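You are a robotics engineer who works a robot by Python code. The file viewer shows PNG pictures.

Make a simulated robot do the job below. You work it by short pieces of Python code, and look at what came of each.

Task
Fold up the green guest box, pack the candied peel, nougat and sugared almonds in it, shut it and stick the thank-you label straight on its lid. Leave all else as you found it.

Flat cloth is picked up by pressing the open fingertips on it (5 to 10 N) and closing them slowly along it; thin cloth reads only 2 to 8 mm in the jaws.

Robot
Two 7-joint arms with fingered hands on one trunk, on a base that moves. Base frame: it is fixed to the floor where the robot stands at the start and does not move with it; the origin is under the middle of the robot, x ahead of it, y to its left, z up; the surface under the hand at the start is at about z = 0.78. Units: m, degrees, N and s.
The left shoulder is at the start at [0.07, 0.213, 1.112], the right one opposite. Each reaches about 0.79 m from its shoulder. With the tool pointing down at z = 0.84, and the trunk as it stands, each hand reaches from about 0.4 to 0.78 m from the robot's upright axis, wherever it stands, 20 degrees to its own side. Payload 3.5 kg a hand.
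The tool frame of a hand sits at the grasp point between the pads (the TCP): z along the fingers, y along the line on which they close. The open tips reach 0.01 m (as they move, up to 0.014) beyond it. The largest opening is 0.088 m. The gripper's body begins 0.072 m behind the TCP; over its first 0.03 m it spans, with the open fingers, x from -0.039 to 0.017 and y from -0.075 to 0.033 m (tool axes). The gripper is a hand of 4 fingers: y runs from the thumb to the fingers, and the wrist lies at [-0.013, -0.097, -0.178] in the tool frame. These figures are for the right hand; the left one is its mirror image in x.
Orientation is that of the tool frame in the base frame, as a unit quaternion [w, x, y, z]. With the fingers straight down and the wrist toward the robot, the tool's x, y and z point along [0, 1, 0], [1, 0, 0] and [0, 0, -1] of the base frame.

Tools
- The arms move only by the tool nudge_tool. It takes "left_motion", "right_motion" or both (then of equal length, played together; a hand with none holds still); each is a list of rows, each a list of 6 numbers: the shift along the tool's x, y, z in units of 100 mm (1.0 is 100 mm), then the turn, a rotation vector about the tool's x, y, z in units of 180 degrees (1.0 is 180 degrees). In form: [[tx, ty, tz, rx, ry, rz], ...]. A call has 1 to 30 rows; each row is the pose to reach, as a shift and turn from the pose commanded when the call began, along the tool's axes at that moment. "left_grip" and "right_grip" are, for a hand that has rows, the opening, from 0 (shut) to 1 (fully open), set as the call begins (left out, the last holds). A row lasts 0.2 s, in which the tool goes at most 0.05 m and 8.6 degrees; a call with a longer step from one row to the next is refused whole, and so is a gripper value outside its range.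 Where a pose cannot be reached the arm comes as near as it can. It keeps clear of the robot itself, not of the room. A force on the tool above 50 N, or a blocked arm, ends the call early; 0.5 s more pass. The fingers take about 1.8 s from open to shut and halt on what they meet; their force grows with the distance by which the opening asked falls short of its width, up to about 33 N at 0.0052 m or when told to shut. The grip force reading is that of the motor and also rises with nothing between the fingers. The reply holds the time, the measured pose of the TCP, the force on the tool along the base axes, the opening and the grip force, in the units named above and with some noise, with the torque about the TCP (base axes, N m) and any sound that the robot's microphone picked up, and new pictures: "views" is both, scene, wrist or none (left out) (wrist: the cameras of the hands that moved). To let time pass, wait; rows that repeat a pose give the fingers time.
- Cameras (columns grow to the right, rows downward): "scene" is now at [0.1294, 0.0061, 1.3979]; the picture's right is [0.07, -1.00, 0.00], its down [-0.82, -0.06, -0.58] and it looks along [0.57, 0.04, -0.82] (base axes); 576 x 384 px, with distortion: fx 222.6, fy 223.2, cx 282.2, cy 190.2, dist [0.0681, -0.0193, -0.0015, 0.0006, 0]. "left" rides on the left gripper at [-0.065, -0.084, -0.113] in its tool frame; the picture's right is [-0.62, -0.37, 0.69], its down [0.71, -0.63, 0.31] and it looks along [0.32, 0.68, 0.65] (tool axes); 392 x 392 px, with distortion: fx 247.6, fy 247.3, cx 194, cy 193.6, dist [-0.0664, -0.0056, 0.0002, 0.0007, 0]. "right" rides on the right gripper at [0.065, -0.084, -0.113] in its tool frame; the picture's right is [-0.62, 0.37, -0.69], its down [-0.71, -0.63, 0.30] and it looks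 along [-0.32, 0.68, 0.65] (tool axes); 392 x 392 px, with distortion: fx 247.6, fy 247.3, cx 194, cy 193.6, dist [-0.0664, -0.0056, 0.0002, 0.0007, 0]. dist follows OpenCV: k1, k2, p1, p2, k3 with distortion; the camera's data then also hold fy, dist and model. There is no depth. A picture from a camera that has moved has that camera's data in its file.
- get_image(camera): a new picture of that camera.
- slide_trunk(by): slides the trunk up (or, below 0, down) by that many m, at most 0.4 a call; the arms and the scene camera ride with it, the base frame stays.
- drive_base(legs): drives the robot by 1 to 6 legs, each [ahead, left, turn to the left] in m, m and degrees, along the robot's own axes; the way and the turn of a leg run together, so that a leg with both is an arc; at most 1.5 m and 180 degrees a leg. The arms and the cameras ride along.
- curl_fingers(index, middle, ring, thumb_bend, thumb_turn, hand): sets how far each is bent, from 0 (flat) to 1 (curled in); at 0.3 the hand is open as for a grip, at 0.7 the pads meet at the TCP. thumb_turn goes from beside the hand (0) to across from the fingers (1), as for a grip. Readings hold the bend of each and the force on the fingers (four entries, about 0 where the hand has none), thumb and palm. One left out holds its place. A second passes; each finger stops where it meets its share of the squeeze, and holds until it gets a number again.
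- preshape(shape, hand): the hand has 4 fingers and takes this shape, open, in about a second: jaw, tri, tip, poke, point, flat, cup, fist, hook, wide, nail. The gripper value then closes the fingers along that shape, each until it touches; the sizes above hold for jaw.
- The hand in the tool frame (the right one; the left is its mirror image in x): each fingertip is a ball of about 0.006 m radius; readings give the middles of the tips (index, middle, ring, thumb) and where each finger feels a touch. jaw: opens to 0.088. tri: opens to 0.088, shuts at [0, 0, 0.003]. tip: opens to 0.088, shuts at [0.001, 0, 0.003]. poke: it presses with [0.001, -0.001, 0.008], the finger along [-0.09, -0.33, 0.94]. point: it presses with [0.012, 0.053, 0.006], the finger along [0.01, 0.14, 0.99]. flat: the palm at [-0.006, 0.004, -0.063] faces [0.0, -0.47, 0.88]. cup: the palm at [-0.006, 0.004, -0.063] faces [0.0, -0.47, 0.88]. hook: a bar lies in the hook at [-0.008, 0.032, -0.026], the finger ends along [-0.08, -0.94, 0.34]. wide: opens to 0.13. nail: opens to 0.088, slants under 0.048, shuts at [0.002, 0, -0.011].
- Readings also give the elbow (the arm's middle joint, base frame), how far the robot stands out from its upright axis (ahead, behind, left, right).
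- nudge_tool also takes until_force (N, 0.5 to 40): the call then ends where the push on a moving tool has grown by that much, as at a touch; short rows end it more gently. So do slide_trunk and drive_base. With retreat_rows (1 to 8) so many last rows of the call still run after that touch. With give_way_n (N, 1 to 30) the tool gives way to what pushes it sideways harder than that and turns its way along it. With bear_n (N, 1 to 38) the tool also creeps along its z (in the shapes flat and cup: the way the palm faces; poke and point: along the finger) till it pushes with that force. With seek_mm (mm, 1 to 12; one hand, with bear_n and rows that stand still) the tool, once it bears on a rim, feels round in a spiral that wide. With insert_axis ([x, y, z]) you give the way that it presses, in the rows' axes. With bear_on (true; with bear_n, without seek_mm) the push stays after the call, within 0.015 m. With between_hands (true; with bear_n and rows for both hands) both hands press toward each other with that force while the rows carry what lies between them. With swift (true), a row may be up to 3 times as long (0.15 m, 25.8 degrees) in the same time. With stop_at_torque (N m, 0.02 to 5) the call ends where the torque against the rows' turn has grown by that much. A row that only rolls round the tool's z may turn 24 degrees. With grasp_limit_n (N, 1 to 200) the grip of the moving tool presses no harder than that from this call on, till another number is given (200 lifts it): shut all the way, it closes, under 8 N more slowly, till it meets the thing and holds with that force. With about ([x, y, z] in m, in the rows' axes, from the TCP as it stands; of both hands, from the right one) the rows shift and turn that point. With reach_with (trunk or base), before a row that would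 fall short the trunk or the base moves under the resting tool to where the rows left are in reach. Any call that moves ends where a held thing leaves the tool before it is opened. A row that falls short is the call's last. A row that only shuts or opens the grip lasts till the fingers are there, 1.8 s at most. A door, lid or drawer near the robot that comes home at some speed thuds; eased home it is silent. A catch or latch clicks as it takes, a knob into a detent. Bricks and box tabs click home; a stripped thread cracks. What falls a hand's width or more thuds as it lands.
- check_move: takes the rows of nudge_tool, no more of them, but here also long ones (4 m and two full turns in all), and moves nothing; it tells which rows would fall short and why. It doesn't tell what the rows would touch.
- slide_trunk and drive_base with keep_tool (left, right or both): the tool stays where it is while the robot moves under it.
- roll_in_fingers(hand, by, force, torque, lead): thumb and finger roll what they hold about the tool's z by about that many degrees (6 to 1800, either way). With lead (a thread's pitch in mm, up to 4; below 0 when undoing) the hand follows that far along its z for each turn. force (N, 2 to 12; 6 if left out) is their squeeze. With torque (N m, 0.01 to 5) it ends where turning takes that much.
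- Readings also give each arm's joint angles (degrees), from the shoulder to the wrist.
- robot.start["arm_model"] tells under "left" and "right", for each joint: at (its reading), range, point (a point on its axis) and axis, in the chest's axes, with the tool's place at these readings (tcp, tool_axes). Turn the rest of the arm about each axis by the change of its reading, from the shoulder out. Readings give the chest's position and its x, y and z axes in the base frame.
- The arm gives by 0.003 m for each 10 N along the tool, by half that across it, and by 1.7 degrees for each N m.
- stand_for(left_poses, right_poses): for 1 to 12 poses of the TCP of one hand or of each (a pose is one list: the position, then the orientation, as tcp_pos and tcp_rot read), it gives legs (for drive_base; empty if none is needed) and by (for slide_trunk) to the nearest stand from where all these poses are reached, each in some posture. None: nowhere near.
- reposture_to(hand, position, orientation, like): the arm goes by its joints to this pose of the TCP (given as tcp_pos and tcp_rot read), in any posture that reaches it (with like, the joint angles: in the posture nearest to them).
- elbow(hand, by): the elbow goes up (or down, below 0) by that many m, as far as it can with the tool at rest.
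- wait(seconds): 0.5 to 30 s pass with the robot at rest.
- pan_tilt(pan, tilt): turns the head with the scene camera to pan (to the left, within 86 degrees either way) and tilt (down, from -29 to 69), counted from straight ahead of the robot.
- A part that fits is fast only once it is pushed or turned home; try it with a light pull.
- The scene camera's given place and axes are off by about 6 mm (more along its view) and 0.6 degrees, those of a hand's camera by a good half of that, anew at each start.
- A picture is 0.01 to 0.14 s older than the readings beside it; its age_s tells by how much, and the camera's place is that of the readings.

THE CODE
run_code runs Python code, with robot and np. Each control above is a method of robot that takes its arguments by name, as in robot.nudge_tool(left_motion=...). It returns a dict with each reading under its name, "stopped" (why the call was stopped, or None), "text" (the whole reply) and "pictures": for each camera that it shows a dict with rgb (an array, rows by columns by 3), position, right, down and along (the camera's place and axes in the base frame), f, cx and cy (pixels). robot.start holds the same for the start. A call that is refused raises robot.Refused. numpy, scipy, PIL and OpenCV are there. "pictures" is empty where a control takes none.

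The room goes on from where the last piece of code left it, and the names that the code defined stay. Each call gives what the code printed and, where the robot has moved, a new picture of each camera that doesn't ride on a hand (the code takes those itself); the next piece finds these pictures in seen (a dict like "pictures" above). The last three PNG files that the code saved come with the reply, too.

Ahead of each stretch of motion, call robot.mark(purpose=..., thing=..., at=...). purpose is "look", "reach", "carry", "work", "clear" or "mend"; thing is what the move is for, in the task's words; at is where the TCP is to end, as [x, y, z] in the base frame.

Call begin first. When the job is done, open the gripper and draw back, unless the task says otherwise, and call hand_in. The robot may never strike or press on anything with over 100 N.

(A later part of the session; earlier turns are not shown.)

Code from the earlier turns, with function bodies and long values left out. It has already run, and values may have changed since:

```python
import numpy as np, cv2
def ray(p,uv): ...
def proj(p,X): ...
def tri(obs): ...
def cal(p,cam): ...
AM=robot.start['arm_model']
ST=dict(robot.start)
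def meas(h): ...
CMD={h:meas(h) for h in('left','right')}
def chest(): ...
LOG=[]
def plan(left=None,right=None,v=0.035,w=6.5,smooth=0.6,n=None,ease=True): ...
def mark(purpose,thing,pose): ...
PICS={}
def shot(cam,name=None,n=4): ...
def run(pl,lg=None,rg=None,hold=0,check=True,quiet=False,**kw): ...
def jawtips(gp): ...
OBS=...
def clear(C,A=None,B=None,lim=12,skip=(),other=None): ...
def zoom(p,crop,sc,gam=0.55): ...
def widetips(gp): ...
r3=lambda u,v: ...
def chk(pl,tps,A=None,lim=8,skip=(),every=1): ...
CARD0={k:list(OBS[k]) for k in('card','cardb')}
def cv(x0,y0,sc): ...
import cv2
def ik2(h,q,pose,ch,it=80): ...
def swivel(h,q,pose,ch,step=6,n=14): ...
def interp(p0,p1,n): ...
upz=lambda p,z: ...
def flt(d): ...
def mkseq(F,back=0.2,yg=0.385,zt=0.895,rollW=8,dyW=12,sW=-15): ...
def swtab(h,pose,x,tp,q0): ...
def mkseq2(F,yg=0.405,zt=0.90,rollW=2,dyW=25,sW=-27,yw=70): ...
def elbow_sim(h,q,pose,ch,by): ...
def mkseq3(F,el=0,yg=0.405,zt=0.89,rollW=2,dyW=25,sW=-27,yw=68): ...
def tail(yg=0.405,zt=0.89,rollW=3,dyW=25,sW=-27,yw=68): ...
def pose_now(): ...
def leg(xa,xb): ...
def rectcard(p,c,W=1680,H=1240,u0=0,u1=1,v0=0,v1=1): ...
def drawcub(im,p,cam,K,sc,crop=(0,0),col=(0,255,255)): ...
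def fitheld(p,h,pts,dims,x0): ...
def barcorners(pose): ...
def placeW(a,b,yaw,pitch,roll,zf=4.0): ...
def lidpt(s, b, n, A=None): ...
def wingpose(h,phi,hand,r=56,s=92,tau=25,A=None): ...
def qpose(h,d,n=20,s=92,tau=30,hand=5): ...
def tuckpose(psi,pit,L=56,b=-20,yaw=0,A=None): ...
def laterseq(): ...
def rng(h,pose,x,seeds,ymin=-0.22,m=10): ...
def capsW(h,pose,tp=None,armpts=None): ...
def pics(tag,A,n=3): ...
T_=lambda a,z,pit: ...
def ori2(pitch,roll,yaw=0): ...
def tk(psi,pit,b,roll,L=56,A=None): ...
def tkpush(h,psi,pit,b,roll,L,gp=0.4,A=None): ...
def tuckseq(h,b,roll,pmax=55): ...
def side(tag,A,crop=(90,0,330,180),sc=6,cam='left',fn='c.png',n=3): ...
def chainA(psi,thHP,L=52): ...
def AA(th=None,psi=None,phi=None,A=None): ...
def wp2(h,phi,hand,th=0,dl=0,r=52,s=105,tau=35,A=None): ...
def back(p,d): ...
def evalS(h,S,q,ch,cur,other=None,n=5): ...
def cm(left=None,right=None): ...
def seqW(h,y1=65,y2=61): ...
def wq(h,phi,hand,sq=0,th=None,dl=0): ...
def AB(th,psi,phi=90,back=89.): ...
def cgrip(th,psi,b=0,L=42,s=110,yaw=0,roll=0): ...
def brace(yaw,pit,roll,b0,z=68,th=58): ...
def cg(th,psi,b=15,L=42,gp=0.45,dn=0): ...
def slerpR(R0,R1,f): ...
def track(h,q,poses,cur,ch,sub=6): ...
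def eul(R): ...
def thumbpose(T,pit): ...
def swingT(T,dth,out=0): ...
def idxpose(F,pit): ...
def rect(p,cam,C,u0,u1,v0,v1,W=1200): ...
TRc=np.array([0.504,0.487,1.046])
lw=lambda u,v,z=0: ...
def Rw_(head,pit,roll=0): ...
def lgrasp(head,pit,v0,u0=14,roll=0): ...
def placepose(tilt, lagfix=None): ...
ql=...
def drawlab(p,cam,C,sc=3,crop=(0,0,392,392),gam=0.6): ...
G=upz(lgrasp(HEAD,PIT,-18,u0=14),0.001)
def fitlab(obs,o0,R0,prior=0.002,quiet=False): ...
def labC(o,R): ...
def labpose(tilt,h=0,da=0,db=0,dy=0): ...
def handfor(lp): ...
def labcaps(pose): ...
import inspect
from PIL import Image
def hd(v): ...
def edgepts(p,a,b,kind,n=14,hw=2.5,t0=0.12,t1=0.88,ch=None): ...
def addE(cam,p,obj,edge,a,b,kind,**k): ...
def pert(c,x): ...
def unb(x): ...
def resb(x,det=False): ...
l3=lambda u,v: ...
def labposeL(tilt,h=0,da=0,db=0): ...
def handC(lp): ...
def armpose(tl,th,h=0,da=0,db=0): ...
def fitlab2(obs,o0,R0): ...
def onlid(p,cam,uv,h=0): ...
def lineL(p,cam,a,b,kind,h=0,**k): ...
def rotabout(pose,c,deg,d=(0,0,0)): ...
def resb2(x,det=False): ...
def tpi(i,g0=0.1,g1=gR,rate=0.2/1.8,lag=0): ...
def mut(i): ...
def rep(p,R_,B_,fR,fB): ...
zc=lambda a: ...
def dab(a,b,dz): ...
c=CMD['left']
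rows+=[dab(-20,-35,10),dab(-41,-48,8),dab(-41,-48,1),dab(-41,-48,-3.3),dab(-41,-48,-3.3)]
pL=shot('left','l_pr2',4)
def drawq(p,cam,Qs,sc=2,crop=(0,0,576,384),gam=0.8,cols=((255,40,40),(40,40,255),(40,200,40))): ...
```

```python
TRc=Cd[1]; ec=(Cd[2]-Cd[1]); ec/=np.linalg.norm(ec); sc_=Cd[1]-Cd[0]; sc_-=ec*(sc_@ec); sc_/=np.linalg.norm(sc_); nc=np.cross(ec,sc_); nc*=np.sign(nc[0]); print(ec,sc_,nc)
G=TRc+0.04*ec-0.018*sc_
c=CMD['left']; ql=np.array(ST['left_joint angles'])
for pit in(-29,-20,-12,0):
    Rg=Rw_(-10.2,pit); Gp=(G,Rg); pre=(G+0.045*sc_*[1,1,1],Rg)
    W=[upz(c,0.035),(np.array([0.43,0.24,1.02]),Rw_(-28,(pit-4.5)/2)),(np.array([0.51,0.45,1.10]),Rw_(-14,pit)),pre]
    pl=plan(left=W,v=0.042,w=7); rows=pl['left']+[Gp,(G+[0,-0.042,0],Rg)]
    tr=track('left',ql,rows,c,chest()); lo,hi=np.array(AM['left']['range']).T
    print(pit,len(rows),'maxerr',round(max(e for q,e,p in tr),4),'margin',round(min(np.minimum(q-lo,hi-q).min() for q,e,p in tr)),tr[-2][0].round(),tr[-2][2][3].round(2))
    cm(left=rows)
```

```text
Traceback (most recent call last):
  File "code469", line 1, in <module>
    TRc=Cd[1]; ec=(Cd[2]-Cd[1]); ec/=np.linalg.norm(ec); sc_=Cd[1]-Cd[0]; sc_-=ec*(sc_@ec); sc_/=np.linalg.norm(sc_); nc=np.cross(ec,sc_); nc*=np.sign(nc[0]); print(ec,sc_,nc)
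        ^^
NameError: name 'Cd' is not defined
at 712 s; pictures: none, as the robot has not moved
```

```python
Cd=np.array(OBS['card'])
TRc=Cd[1]; ec=(Cd[2]-Cd[1]); ec/=np.linalg.norm(ec); sc_=Cd[1]-Cd[0]; sc_-=ec*(sc_@ec); sc_/=np.linalg.norm(sc_); nc=np.cross(ec,sc_); nc*=np.sign(nc[0]); print(ec,sc_,nc)
G=TRc+0.04*ec-0.018*sc_
c=CMD['left']; ql=np.array(ST['left_joint angles'])
for pit in(-29,-20,-12,0):
    Rg=Rw_(-10.2,pit); Gp=(G,Rg); pre=(G+0.045*sc_*[1,1,1],Rg)
    W=[upz(c,0.035),(np.array([0.43,0.24,1.02]),Rw_(-28,(pit-4.5)/2)),(np.array([0.51,0.45,1.10]),Rw_(-14,pit)),pre]
    pl=plan(left=W,v=0.042,w=7); rows=pl['left']+[Gp,(G+[0,-0.042,0],Rg)]
    tr=track('left',ql,rows,c,chest()); lo,hi=np.array(AM['left']['range']).T
    print(pit,len(rows),'maxerr',round(max(e for q,e,p in tr),4),'margin',round(min(np.minimum(q-lo,hi-q).min() for q,e,p in tr)),tr[-2][0].round(),tr[-2][2][3].round(2))
    cm(left=rows)
```

```text
[0.17905839 0.98381406 0.00692788] [ 0.48165533 -0.0937991   0.8713265 ] [ 0.85787309 -0.15268148 -0.4906548 ]
-29 16 maxerr 0.0002 margin 10 [140.  20.  23.  73.  52. -52. -51.] [0.24 0.56 1.3 ]
every row is in reach
-20 16 maxerr 0.0002 margin 10 [145.  29.  30.  84.  51. -38. -47.] [0.22 0.6  1.3 ]
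every row is in reach
-12 16 maxerr 0.0001 margin 10 [148.  36.  33.  93.  50. -27. -45.] [0.19 0.63 1.3 ]
every row is in reach
0 16 maxerr 0.0001 margin 10 [152.  47.  35. 105.  47. -11. -43.] [0.17 0.67 1.28]
every row is in reach
at 712 s; pictures: scene
```

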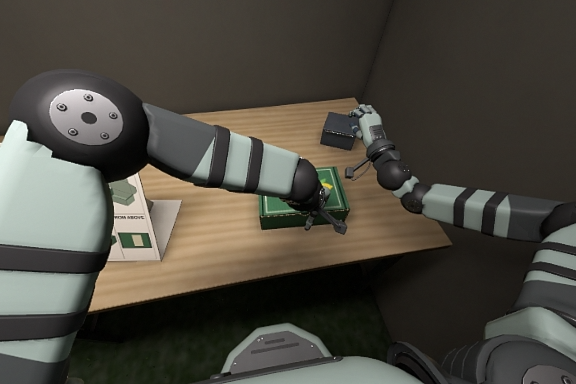

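```python
Rg=Rw_(-10.2,-27); Gp=(G,Rg); pre=(G+0.045*sc_,Rg)
sv=CMD['left']; CMD['left']=upz(sv,0.012)
W=[upz(sv,0.04),(np.array([0.43,0.24,1.02]),Rw_(-28,-15)),(np.array([0.515,0.45,1.10]),Rw_(-14,-27)),pre]
pl=plan(left=W,v=0.044,w=7); pl['left']=[CMD['left']]+pl['left']; CMD['left']=sv
pl['right']=[CMD['right']]*len(pl['left'])
tL6=jawtips(0.6)*[-1,1,1]
chk(pl,{'right':widetips(0.7),'left':tL6},lim=15,every=1)
worst=[min([v for k,v in clear(capsW('left',p,tL6),None,None,15).items() if k[0] in('card','gusset','plate')] or [99]) for p in pl['left']]; print(worst)
if min(worst)>14:
    mark('mend','instruction card',pre)
    r=run(pl,lg=0.6,rg=0.7)
    ps=shot('scene','s_cd0',8); pL=shot('left','l_cd0',4); pr=shot('right','r_cd0',4)
    Image.fromarray(drawq(ps,'scene',[CARD0['card'],OBS['card']])).save('a.png')
    Image.fromarray(drawq(pL,'left',[OBS['card']],sc=3,crop=(0,0,392,392))).save('b.png')
    Image.fromarray(zoom(ps,(250,160,360,240),10,0.8)).save('c.png')
```

```text
0  l e0.000 mg9 r e0.000 mg36 y-0.211 | l: lid/mid3:6 lid/idx3:7 tuck/mid3:9 lid/ring3:9 || r: 
1  l e0.000 mg10 r e0.000 mg36 y-0.211 | l:  || r: 
2  l e0.000 mg14 r e0.000 mg36 y-0.211 | l:  || r: 
3  l e0.000 mg19 r e0.000 mg36 y-0.211 | l:  || r: 
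4  l e0.000 mg24 r e0.000 mg36 y-0.211 | l:  || r: 
5  l e0.000 mg27 r e0.000 mg36 y-0.211 | l:  || r: 
6  l e0.000 mg28 r e0.000 mg36 y-0.211 | l:  || r: 
7  l e0.000 mg26 r e0.000 mg36 y-0.211 | l:  || r: 
8  l e0.000 mg25 r e0.000 mg36 y-0.211 | l:  || r: 
9  l e0.000 mg25 r e0.000 mg36 y-0.211 | l:  || r: 
10  l e0.000 mg25 r e0.000 mg36 y-0.211 | l:  || r: 
11  l e0.000 mg26 r e0.000 mg36 y-0.211 | l:  || r: 
12  l e0.000 mg28 r e0.000 mg36 y-0.211 | l:  || r: 
13  l e0.000 mg29 r e0.000 mg36 y-0.211 | l:  || r: 
14  l e0.000 mg30 r e0.000 mg36 y-0.211 | l:  || r: 
[99, 99, 99, 99, 99, 99, 99, 99, 99, 99, 99, 99, 99, 99, 99]
t 715.3 stopped: None
  !! ['stops so far: 1']
  left tcp [ 30.1 406.8 290.3] err [ 5.4 -1.4  0.7] F [ 0.7 -0.2  0. ] mF None w 0.0529 ff [0.0, 0.1, 0.1, 0.1, 0.0, 0.0] q [140.  14.  20.  62.  52. -61. -54.] elb [0.25 0.53 1.3 ]
     tips [[56.7, 399.4, 272.8], [57.2, 413.7, 271.8], [61.5, 427.1, 274.1], [-0.8, 409.9, 302.8]] touch None
  right tcp [ 135.2 -157.6  193.6] err [ 0.2  0.4 -1.4] F [ 0.  -0.4  0.2] mF None w 0.09 ff [0.0, 0.1, 0.0, 0.1, 0.0, 0.0] q [  84.   64.   62.  103.  -48.   29. -107.] elb [ 0.16 -0.21  1.07]
     tips [[160.0, -149.0, 237.2], [162.1, -162.6, 238.6], [163.1, -178.1, 240.5], [112.3, -160.9, 148.0]] touch None
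at 715 s; pictures: scene, a.png, b.png, c.png
```

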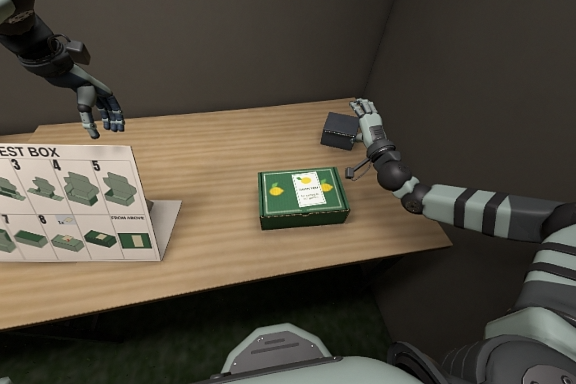

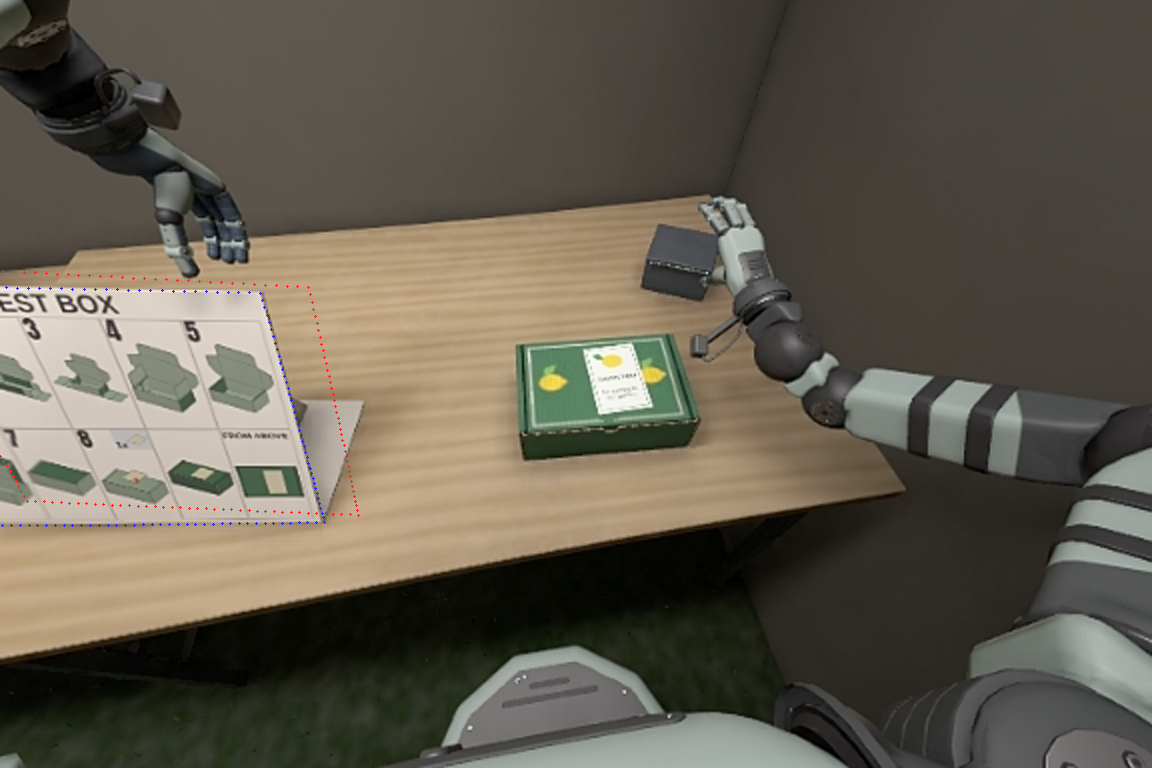

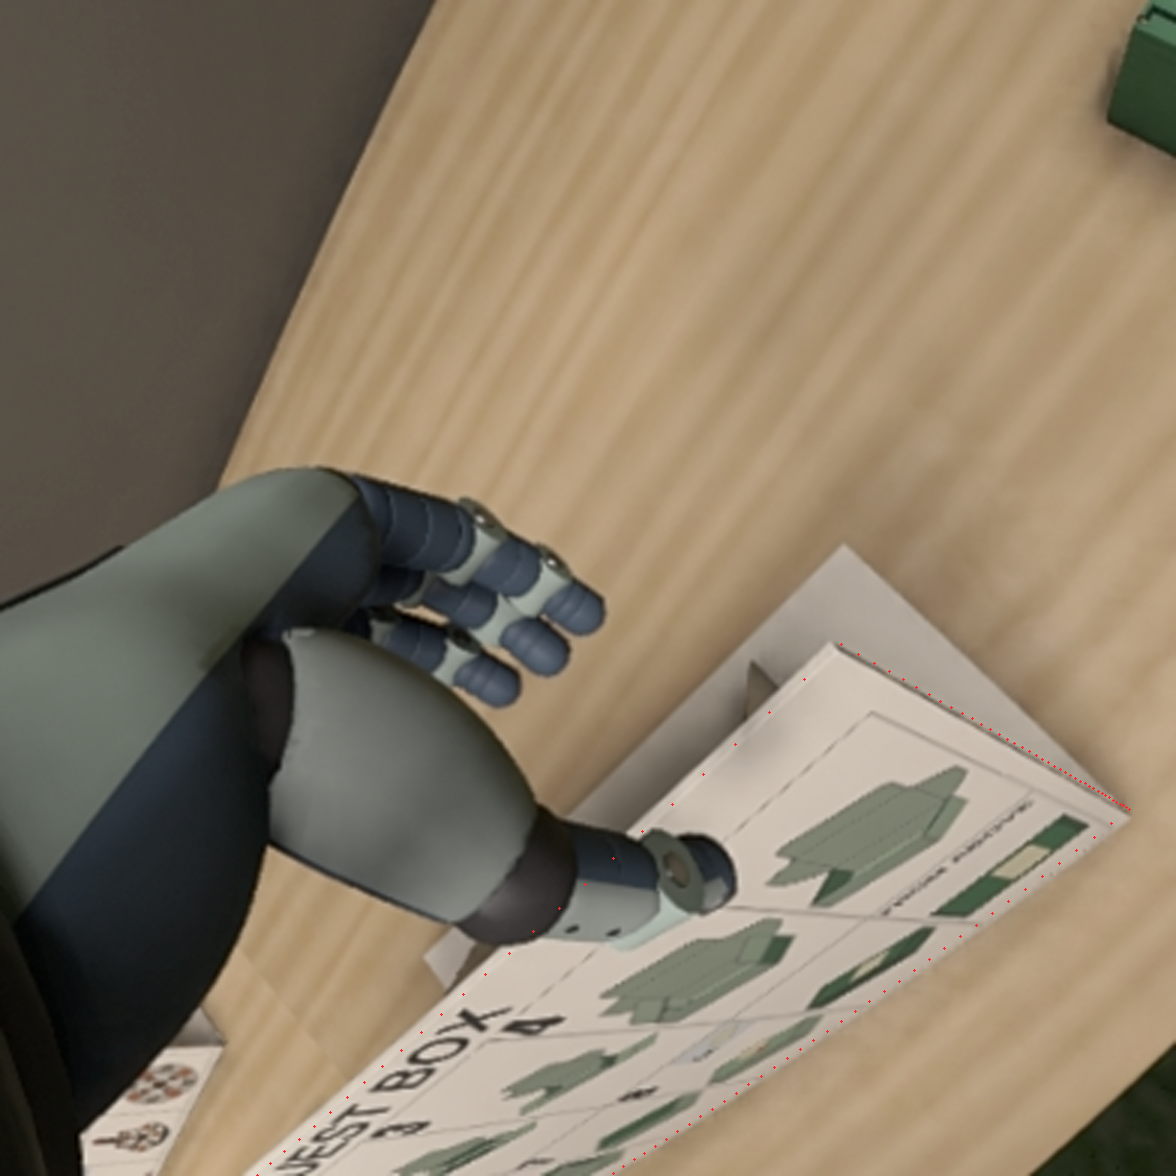

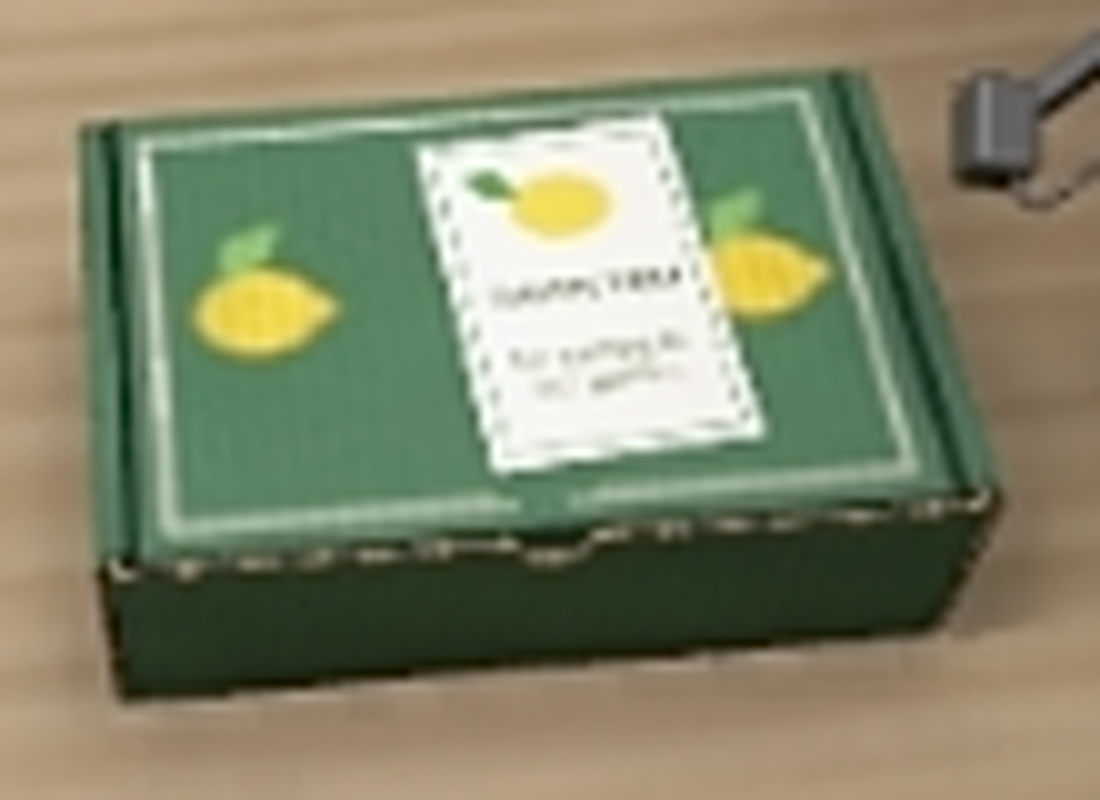

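```python
x=tri([(cal(ps,'scene'),cv(0,0,2)(261,292)),(cal(pL,'left'),r3(836,644))]); x=x[0] if isinstance(x,tuple) else x
print(x.round(4),((x-TRc)@np.array([ec,sc_,nc]).T*1000).round(1))
mL=meas('left'); print('tcp rel G',((mL[0]-G)@np.array([ec,sc_,nc]).T*1000).round(1),'cmd',((CMD['left'][0]-G)@np.array([ec,sc_,nc]).T*1000).round(1))
print('corner in tool',((x-mL[0])@mL[1]*1000).round(1), 'card dirs in tool',(np.array([ec,sc_,nc])@mL[1]).round(3))
# top edge in the left camera, on the plane s = const
cl=cal(pL,'left')
for uv in(r3(836,644),r3(700,775),r3(480,975),r3(255,1172)):
    d=ray(cl,uv)[0]; o_=np.array(cl['position']); t=((x-o_)@sc_)/(d@sc_); print((((o_+d*t)-TRc)@np.array([ec,sc_,nc]).T*1000).round(1))
```

```text
[0.5047 0.4868 1.0454] [0.3 0.2 1.1]
tcp rel G [-0.8 48.3  4.4] cmd [ 0. 45.  0.]
corner in tool [-38.7  -4.2  30.1] card dirs in tool [[ 1.    -0.005 -0.004]
 [-0.004  0.036 -0.999]
 [ 0.005  0.999  0.036]]
[0.8 0.2 0.7]
[43.5  0.2  0.3]
[130.5   0.2   0.8]
[2.686e+02 2.000e-01 1.100e+00]
at 715 s; pictures: none, as the robot has not moved
```

```python
Gp=(G-0.001*sc_,Rg)
mark('mend','instruction card',Gp)
r=run({'left':interp(CMD['left'],Gp,3)},lg=0.3)
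mL=meas('left'); d=((mL[0]-G)@np.array([ec,sc_,nc]).T*1000); print('tcp rel G',d.round(1))
if not r['stopped'] and max(ST['left_finger forces'])<0.5:
    Gp2=(Gp[0]+nc*np.clip(2-d[2],-3,3)/1000,Rg)
    r=run({'left':[Gp2]*4},lg=0.0,grasp_limit_n=8)
    pL=shot('left','l_cd1',4); ps=shot('scene','s_cd1',4)
    Image.fromarray(drawq(pL,'left',[OBS['card']],sc=3,crop=(0,0,392,392))).save('b.png')
```

```text
t 716.3 stopped: None
  !! ['stops so far: 1']
  left tcp [  4.8 411.2 249.3] err [ 2.5  0.6 -0.2] F [-0.8 -0.1 -0.5] mF None w 0.0254 ff [0.0, 0.1, 0.1, 0.0, 0.1, 0.0] q [141.  23.  27.  76.  55. -48. -52.] elb [0.24 0.57 1.3 ]
     tips [[18.5, 404.8, 239.3], [19.7, 419.2, 238.9], [25.0, 432.4, 239.2], [-11.9, 413.1, 255.2]] touch None
tcp rel G [0.8 0.  2.2]
t 718.4 stopped: None
  !! ['stops so far: 1']
  left tcp [  4.7 411.3 249.7] err [2.5 0.7 0.1] F [-0.2 -0.9 -0.5] mF [ 0.29 -0.71  0.53] w 0.0 ff [5.7, 1.6, 1.5, 0.1, 8.1, 0.0] q [142.  23.  27.  76.  55. -48. -52.] elb [0.24 0.57 1.3 ]
     tips [[5.1, 407.1, 245.9], [7.0, 419.6, 245.2], [9.2, 434.2, 247.3], [-4.7, 412.8, 251.5]] touch [[0.8, 408.6, 248.3], [2.3, 420.2, 248.5], [4.7, 435.5, 249.8], [-1.3, 411.8, 249.0]]
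at 718 s; pictures: scene, b.png
```

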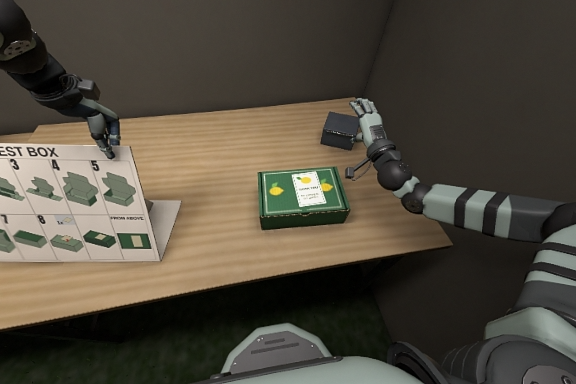

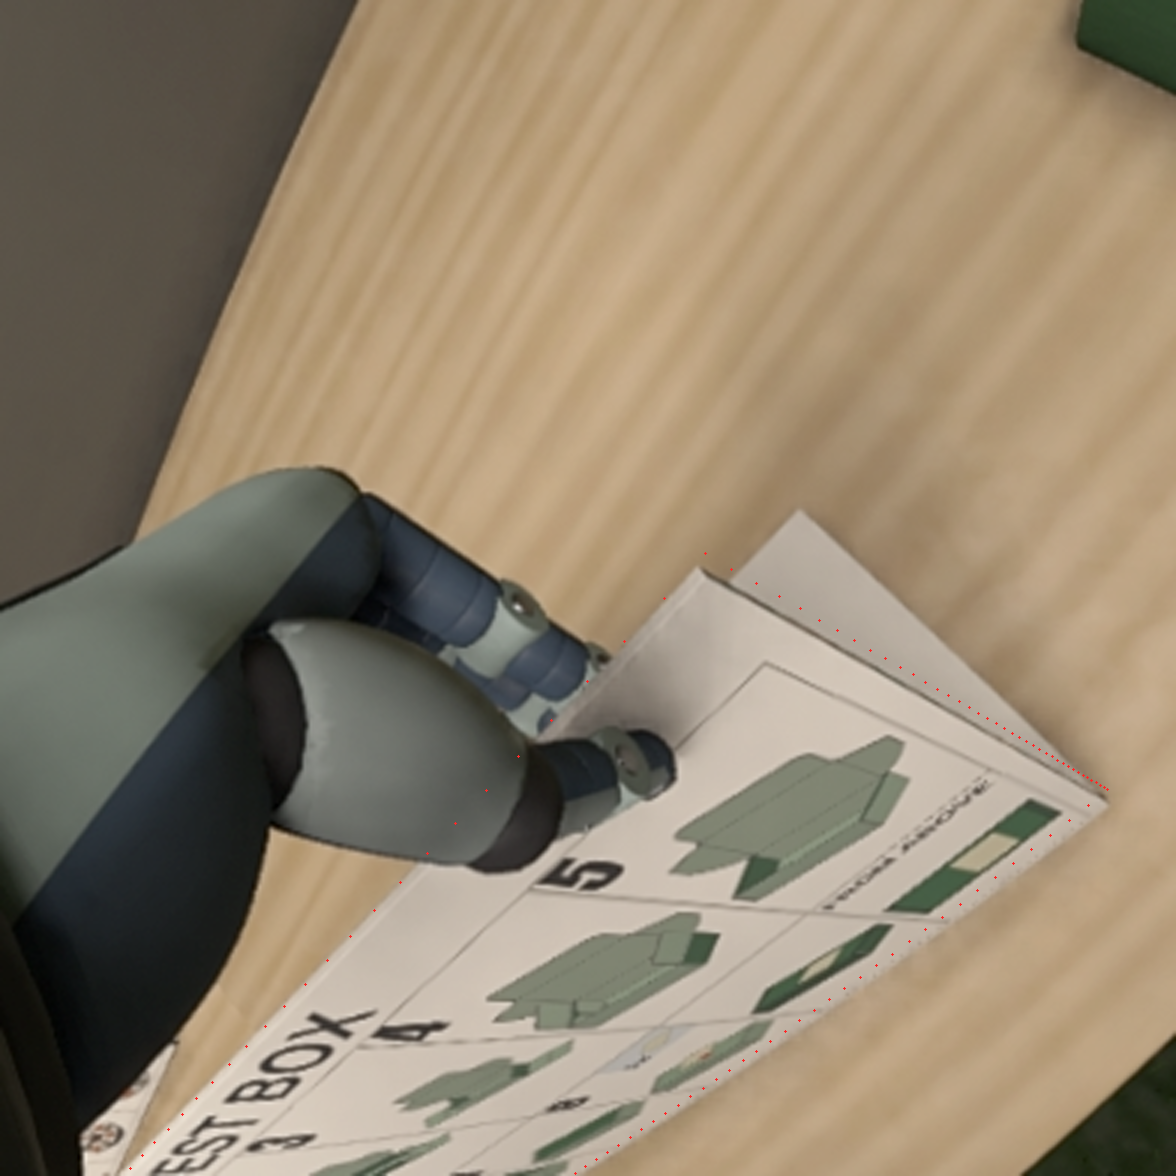

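```python
c=CMD['left']; Gt=(c[0]+[-0.001,-0.043,0.0005],c[1])
mark('mend','instruction card',Gt)
r=run({'left':[(c[0]+(Gt[0]-c[0])*f,c[1]) for f in(.12,.36,.64,.88,1)]})
pL=shot('left','l_cd2',4); ps=shot('scene','s_cd2',6)
Cd0=Cd+[0.0,-0.042,0]
Image.fromarray(drawq(ps,'scene',[Cd0,OBS['card']])).save('a.png')
Image.fromarray(drawq(pL,'left',[Cd0],sc=3,crop=(0,0,392,392))).save('b.png')
```

```text
t 719.8 stopped: None
  !! ['stops so far: 1']
  left tcp [  8.4 367.  249. ] err [ 3.8 -0.7 -1.1] F [-0.1  0.2 -0.1] mF None w 0.0 ff [5.5, 1.7, 1.5, 0.0, 7.9, 0.0] q [141.  20.  31.  77.  55. -47. -46.] elb [0.24 0.55 1.31]
     tips [[8.8, 362.7, 245.2], [10.7, 375.2, 244.5], [12.9, 389.9, 246.6], [-0.9, 368.4, 250.8]] touch [[4.8, 363.7, 247.1], [6.7, 376.9, 246.7], [9.7, 390.1, 248.4], [2.7, 367.0, 249.0]]
at 720 s; pictures: scene, a.png, b.png
```

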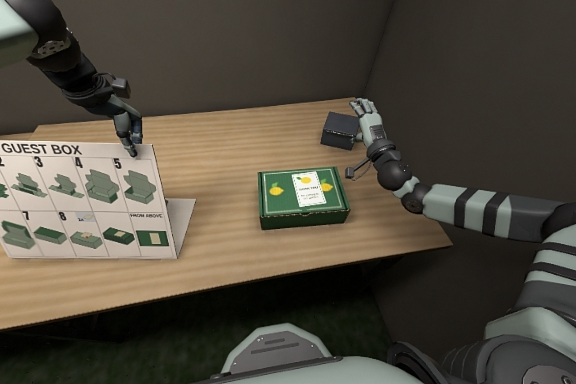

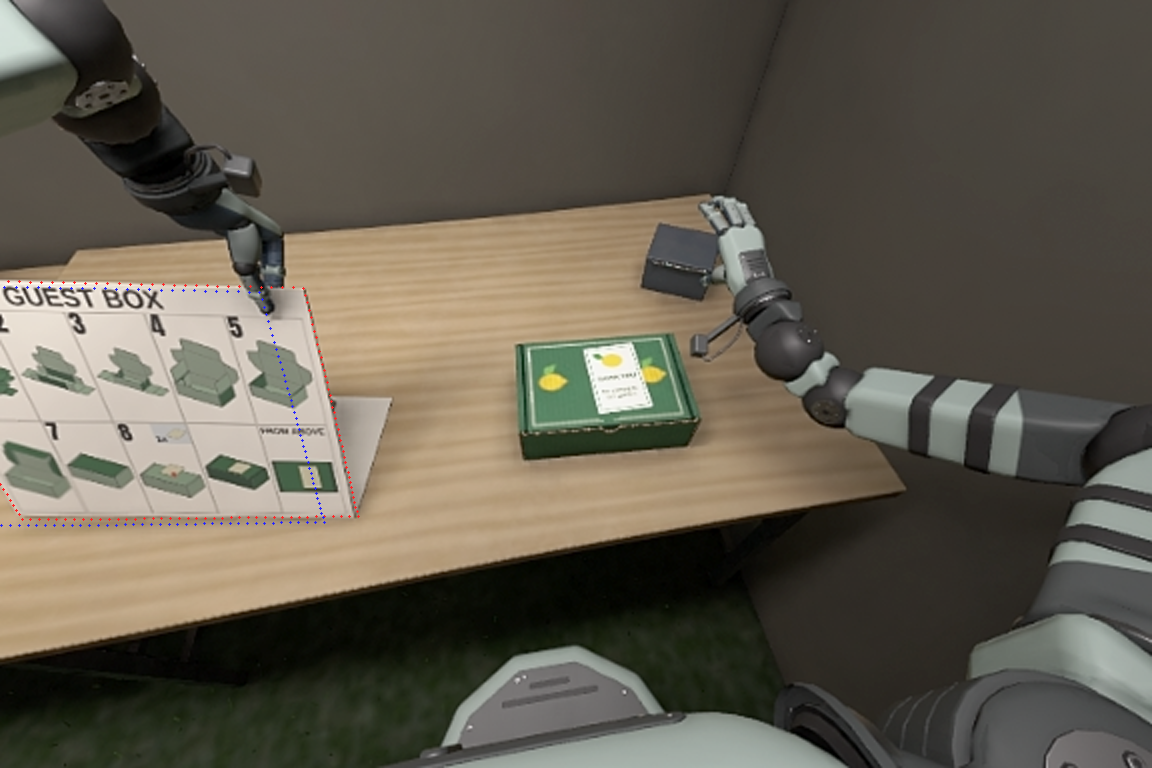

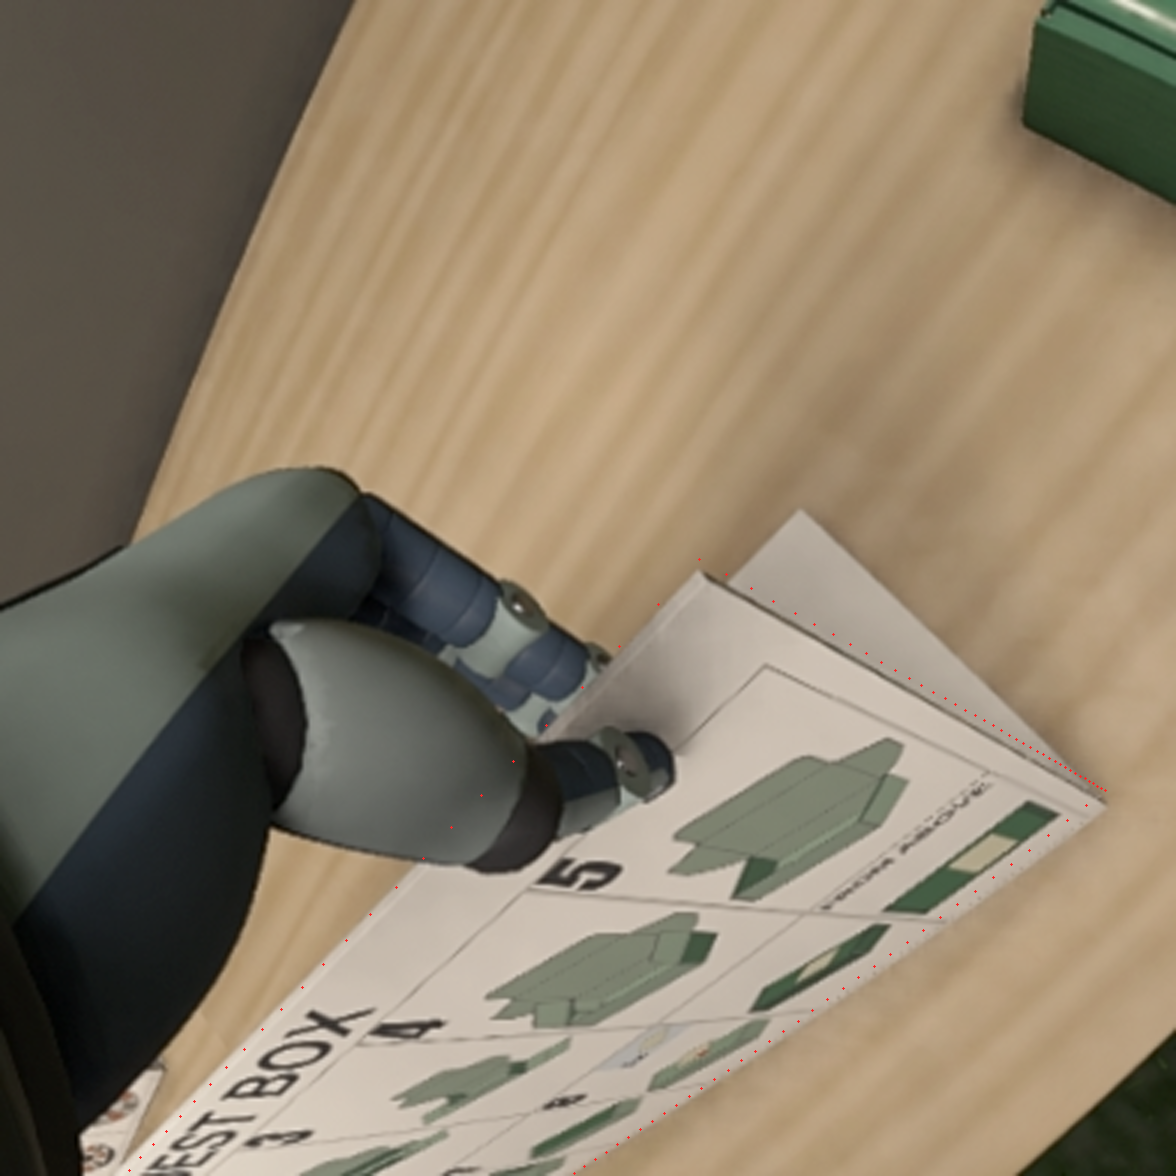

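```python
c=CMD['left']; out=(c[0]+0.055*sc_,c[1])
rest=(np.array([0.47,0.36,1.10]),Rw_(-28,0))
sv=CMD['left']; CMD['left']=(c[0]+0.012*sc_,c[1])
pl=plan(left=[out,rest],v=0.035,w=6.5); pl['left']=[c,c,CMD['left']]+pl['left']; CMD['left']=sv
OBS['card']=list(Cd0); OBS['plate']=[np.array(p)+[0,-0.042,0] for p in OBS['plate']]; OBS['gusset']=[np.array(p)+[0,-0.042,0] for p in OBS['gusset']]
chk(pl,{'right':widetips(0.7),'left':lambda i:jawtips(min(0.8,0.11*(i+0.5)))*[-1,1,1]},lim=15)
cm(left=pl['left'])
```

```text
0  l e0.000 mg28 | l: card/ring3:0 card/idx3:0 card/mid3:0 card/ring2:3
1  l e0.000 mg28 | l: card/idx3:5 card/ring3:5 card/mid3:5 card/ring2:6
2  l e0.000 mg28 | l: card/idx3:10 card/ring3:10 card/mid3:10 card/ring2:11
3  l e0.000 mg28 | l: card/idx3:15 card/mid3:15 card/ring3:16 card/th3:18
4  l e0.000 mg27 | l: 
5  l e0.000 mg26 | l: 
6  l e0.000 mg23 | l: 
7  l e0.000 mg21 | l: 
8  l e0.000 mg19 | l: 
9  l e0.000 mg18 | l: 
10  l e0.000 mg17 | l: 
every row is in reach
at 720 s; pictures: scene
```

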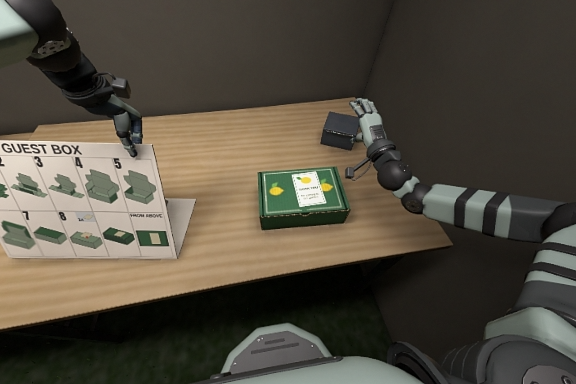

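```python
pl['left']=pl['left'][1:]
mark('clear','instruction card',rest)
r=run(pl,lg=0.7)
ps=shot('scene','s_end0',8); pL=shot('left','l_end0',6); pr=shot('right','r_end0',4)
Image.fromarray(drawq(ps,'scene',[Cd0])).save('a.png')
Image.fromarray(zoom(pL,(0,0,392,392),3,0.8)).save('b.png')
known=('time_s','left_','right_','trunk travel','robot x','stands out','chest ','head pan','left joints','right joints')
print(LOG[0].keys())
for l in LOG:
    t=l.get('text','')
    ex=[x for x in t.split('\n') if any(w in x.lower() for w in('sound','click','thud','heard'))]
    ex+=[(k,l[k]) for k in l if any(w in k.lower() for w in('sound','heard','micro'))]
    if ex: print(l.get('time_s'),ex)
```

```text
t 723.9 stopped: None
  !! ['stops so far: 1']
  left tcp [-12.2 240.9 319.6] err [ 3.3  0.1 -0.4] F [0.3 0.2 0.7] mF None w 0.0629 ff [0.0, 0.0, 0.0, 0.0, 0.0, 0.0] q [152.  30.  51. 104.  46. -22. -36.] elb [0.19 0.6  1.33]
     tips [[18.5, 221.7, 315.3], [24.6, 234.0, 315.4], [31.1, 246.8, 319.2], [-47.2, 256.7, 317.1]] touch None
dict_keys(['stopped', 'text', 'time_s', 'left_tcp_pos', 'left_tcp_rot', 'left_ft_force', 'left_ft_torque', 'left_grip_width', 'left_gripper_force', 'left_shape', 'left_bend', 'left_finger forces', 'left_fingertips', 'left_joint angles', 'left_elbow', 'right_tcp_pos', 'right_tcp_rot', 'right_ft_force', 'right_ft_torque', 'right_grip_width', 'right_gripper_force', 'right_shape', 'right_bend', 'right_finger forces', 'right_fingertips', 'right_joint angles', 'right_elbow', 'trunk travel left (down, up)', 'robot x, y, heading', 'stands out', 'chest position', 'chest axes', 'head pan, tilt'])
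469.0 ['heard: click, click', ('heard', 'click, click')]
at 724 s; pictures: scene, a.png, b.png
```

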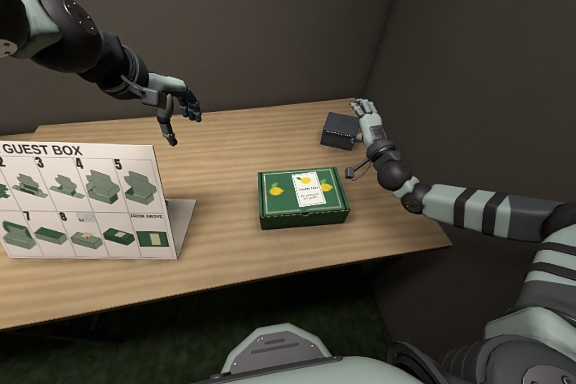

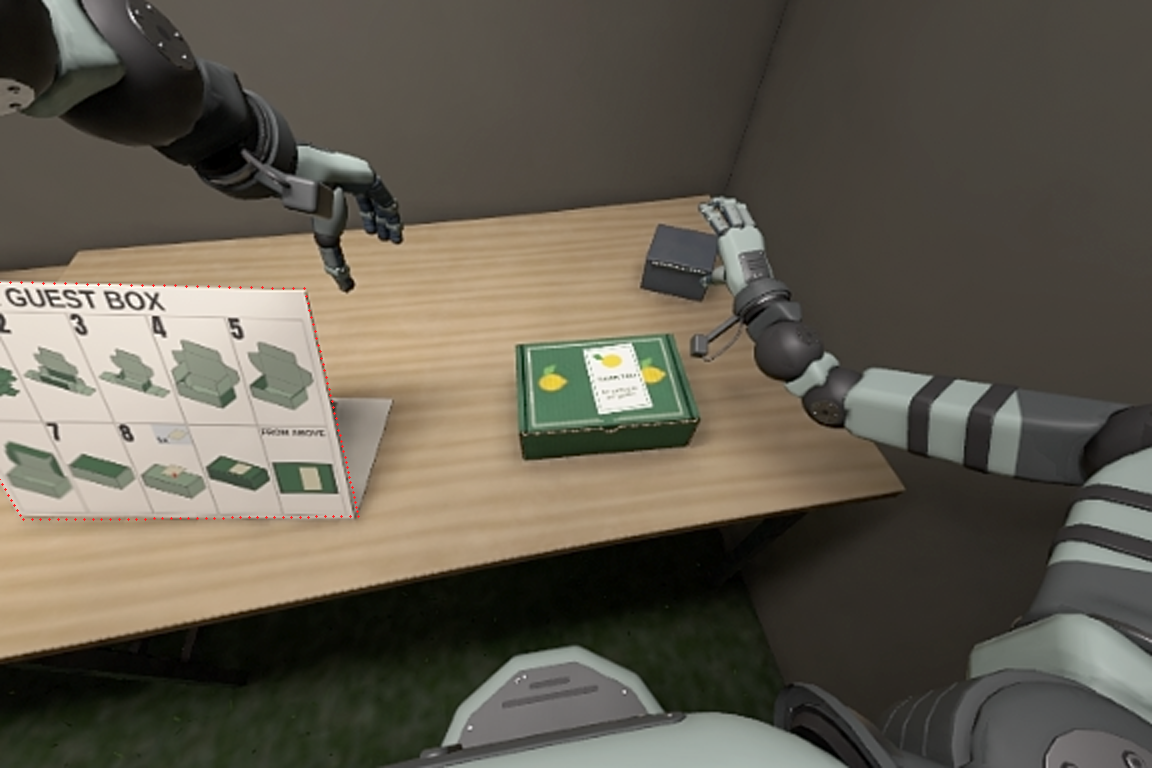

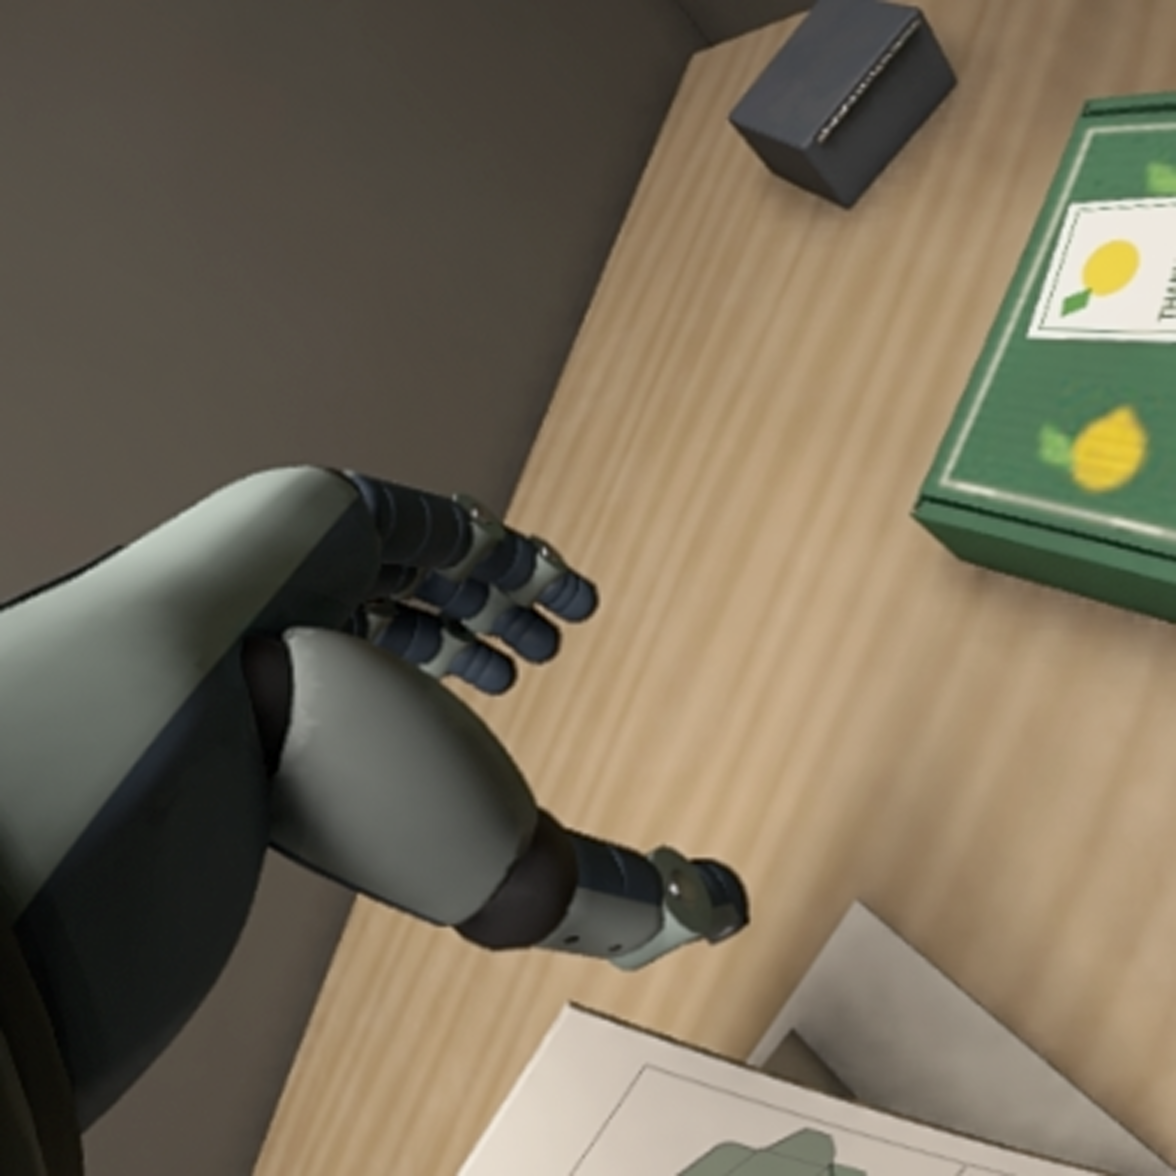

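```python
names=[k for k in PICS if k.startswith(('r_O','r_W','r_P','r_T0','l_T','r_free','l_free'))]
print([(k,PICS[k].get('time_s',None)) for k in names][:3], PICS['r_O1'].keys())
def sheet(names,sc=1,cols=5,gam=0.55):
    ims=[]
    for k in names:
        im=zoom(PICS[k],(0,0,392,392),sc,gam).copy()
        if im.shape[0]!=int(392*sc): im=cv2.resize(im,(int(392*sc),int(392*sc)))
        cv2.putText(im,k,(5,20),cv2.FONT_HERSHEY_SIMPLEX,0.7,(255,255,0),2); ims.append(im)
    while len(ims)%cols: ims.append(np.zeros_like(ims[0]))
    return np.vstack([np.hstack(ims[i:i+cols]) for i in range(0,len(ims),cols)])
Image.fromarray(sheet(names)).save('a.png')
n2=[k for k in PICS if k.startswith(('r_t1','r_t2','l_t1','l_t2'))][-20:]+['r_ctx8','l_ctx8','r_lp','l_lp','r_sl','l_sl','r_pr8','l_pr8']
Image.fromarray(sheet(n2[-20:])).save('b.png')
```

```text
[('r_free', None), ('l_free', None), ('r_O1', None)] dict_keys(['position', 'right', 'down', 'along', 'f', 'cx', 'cy', 'fy', 'dist', 'model', 'age_s', 'rgb'])
at 724 s; pictures: a.png, b.png
```

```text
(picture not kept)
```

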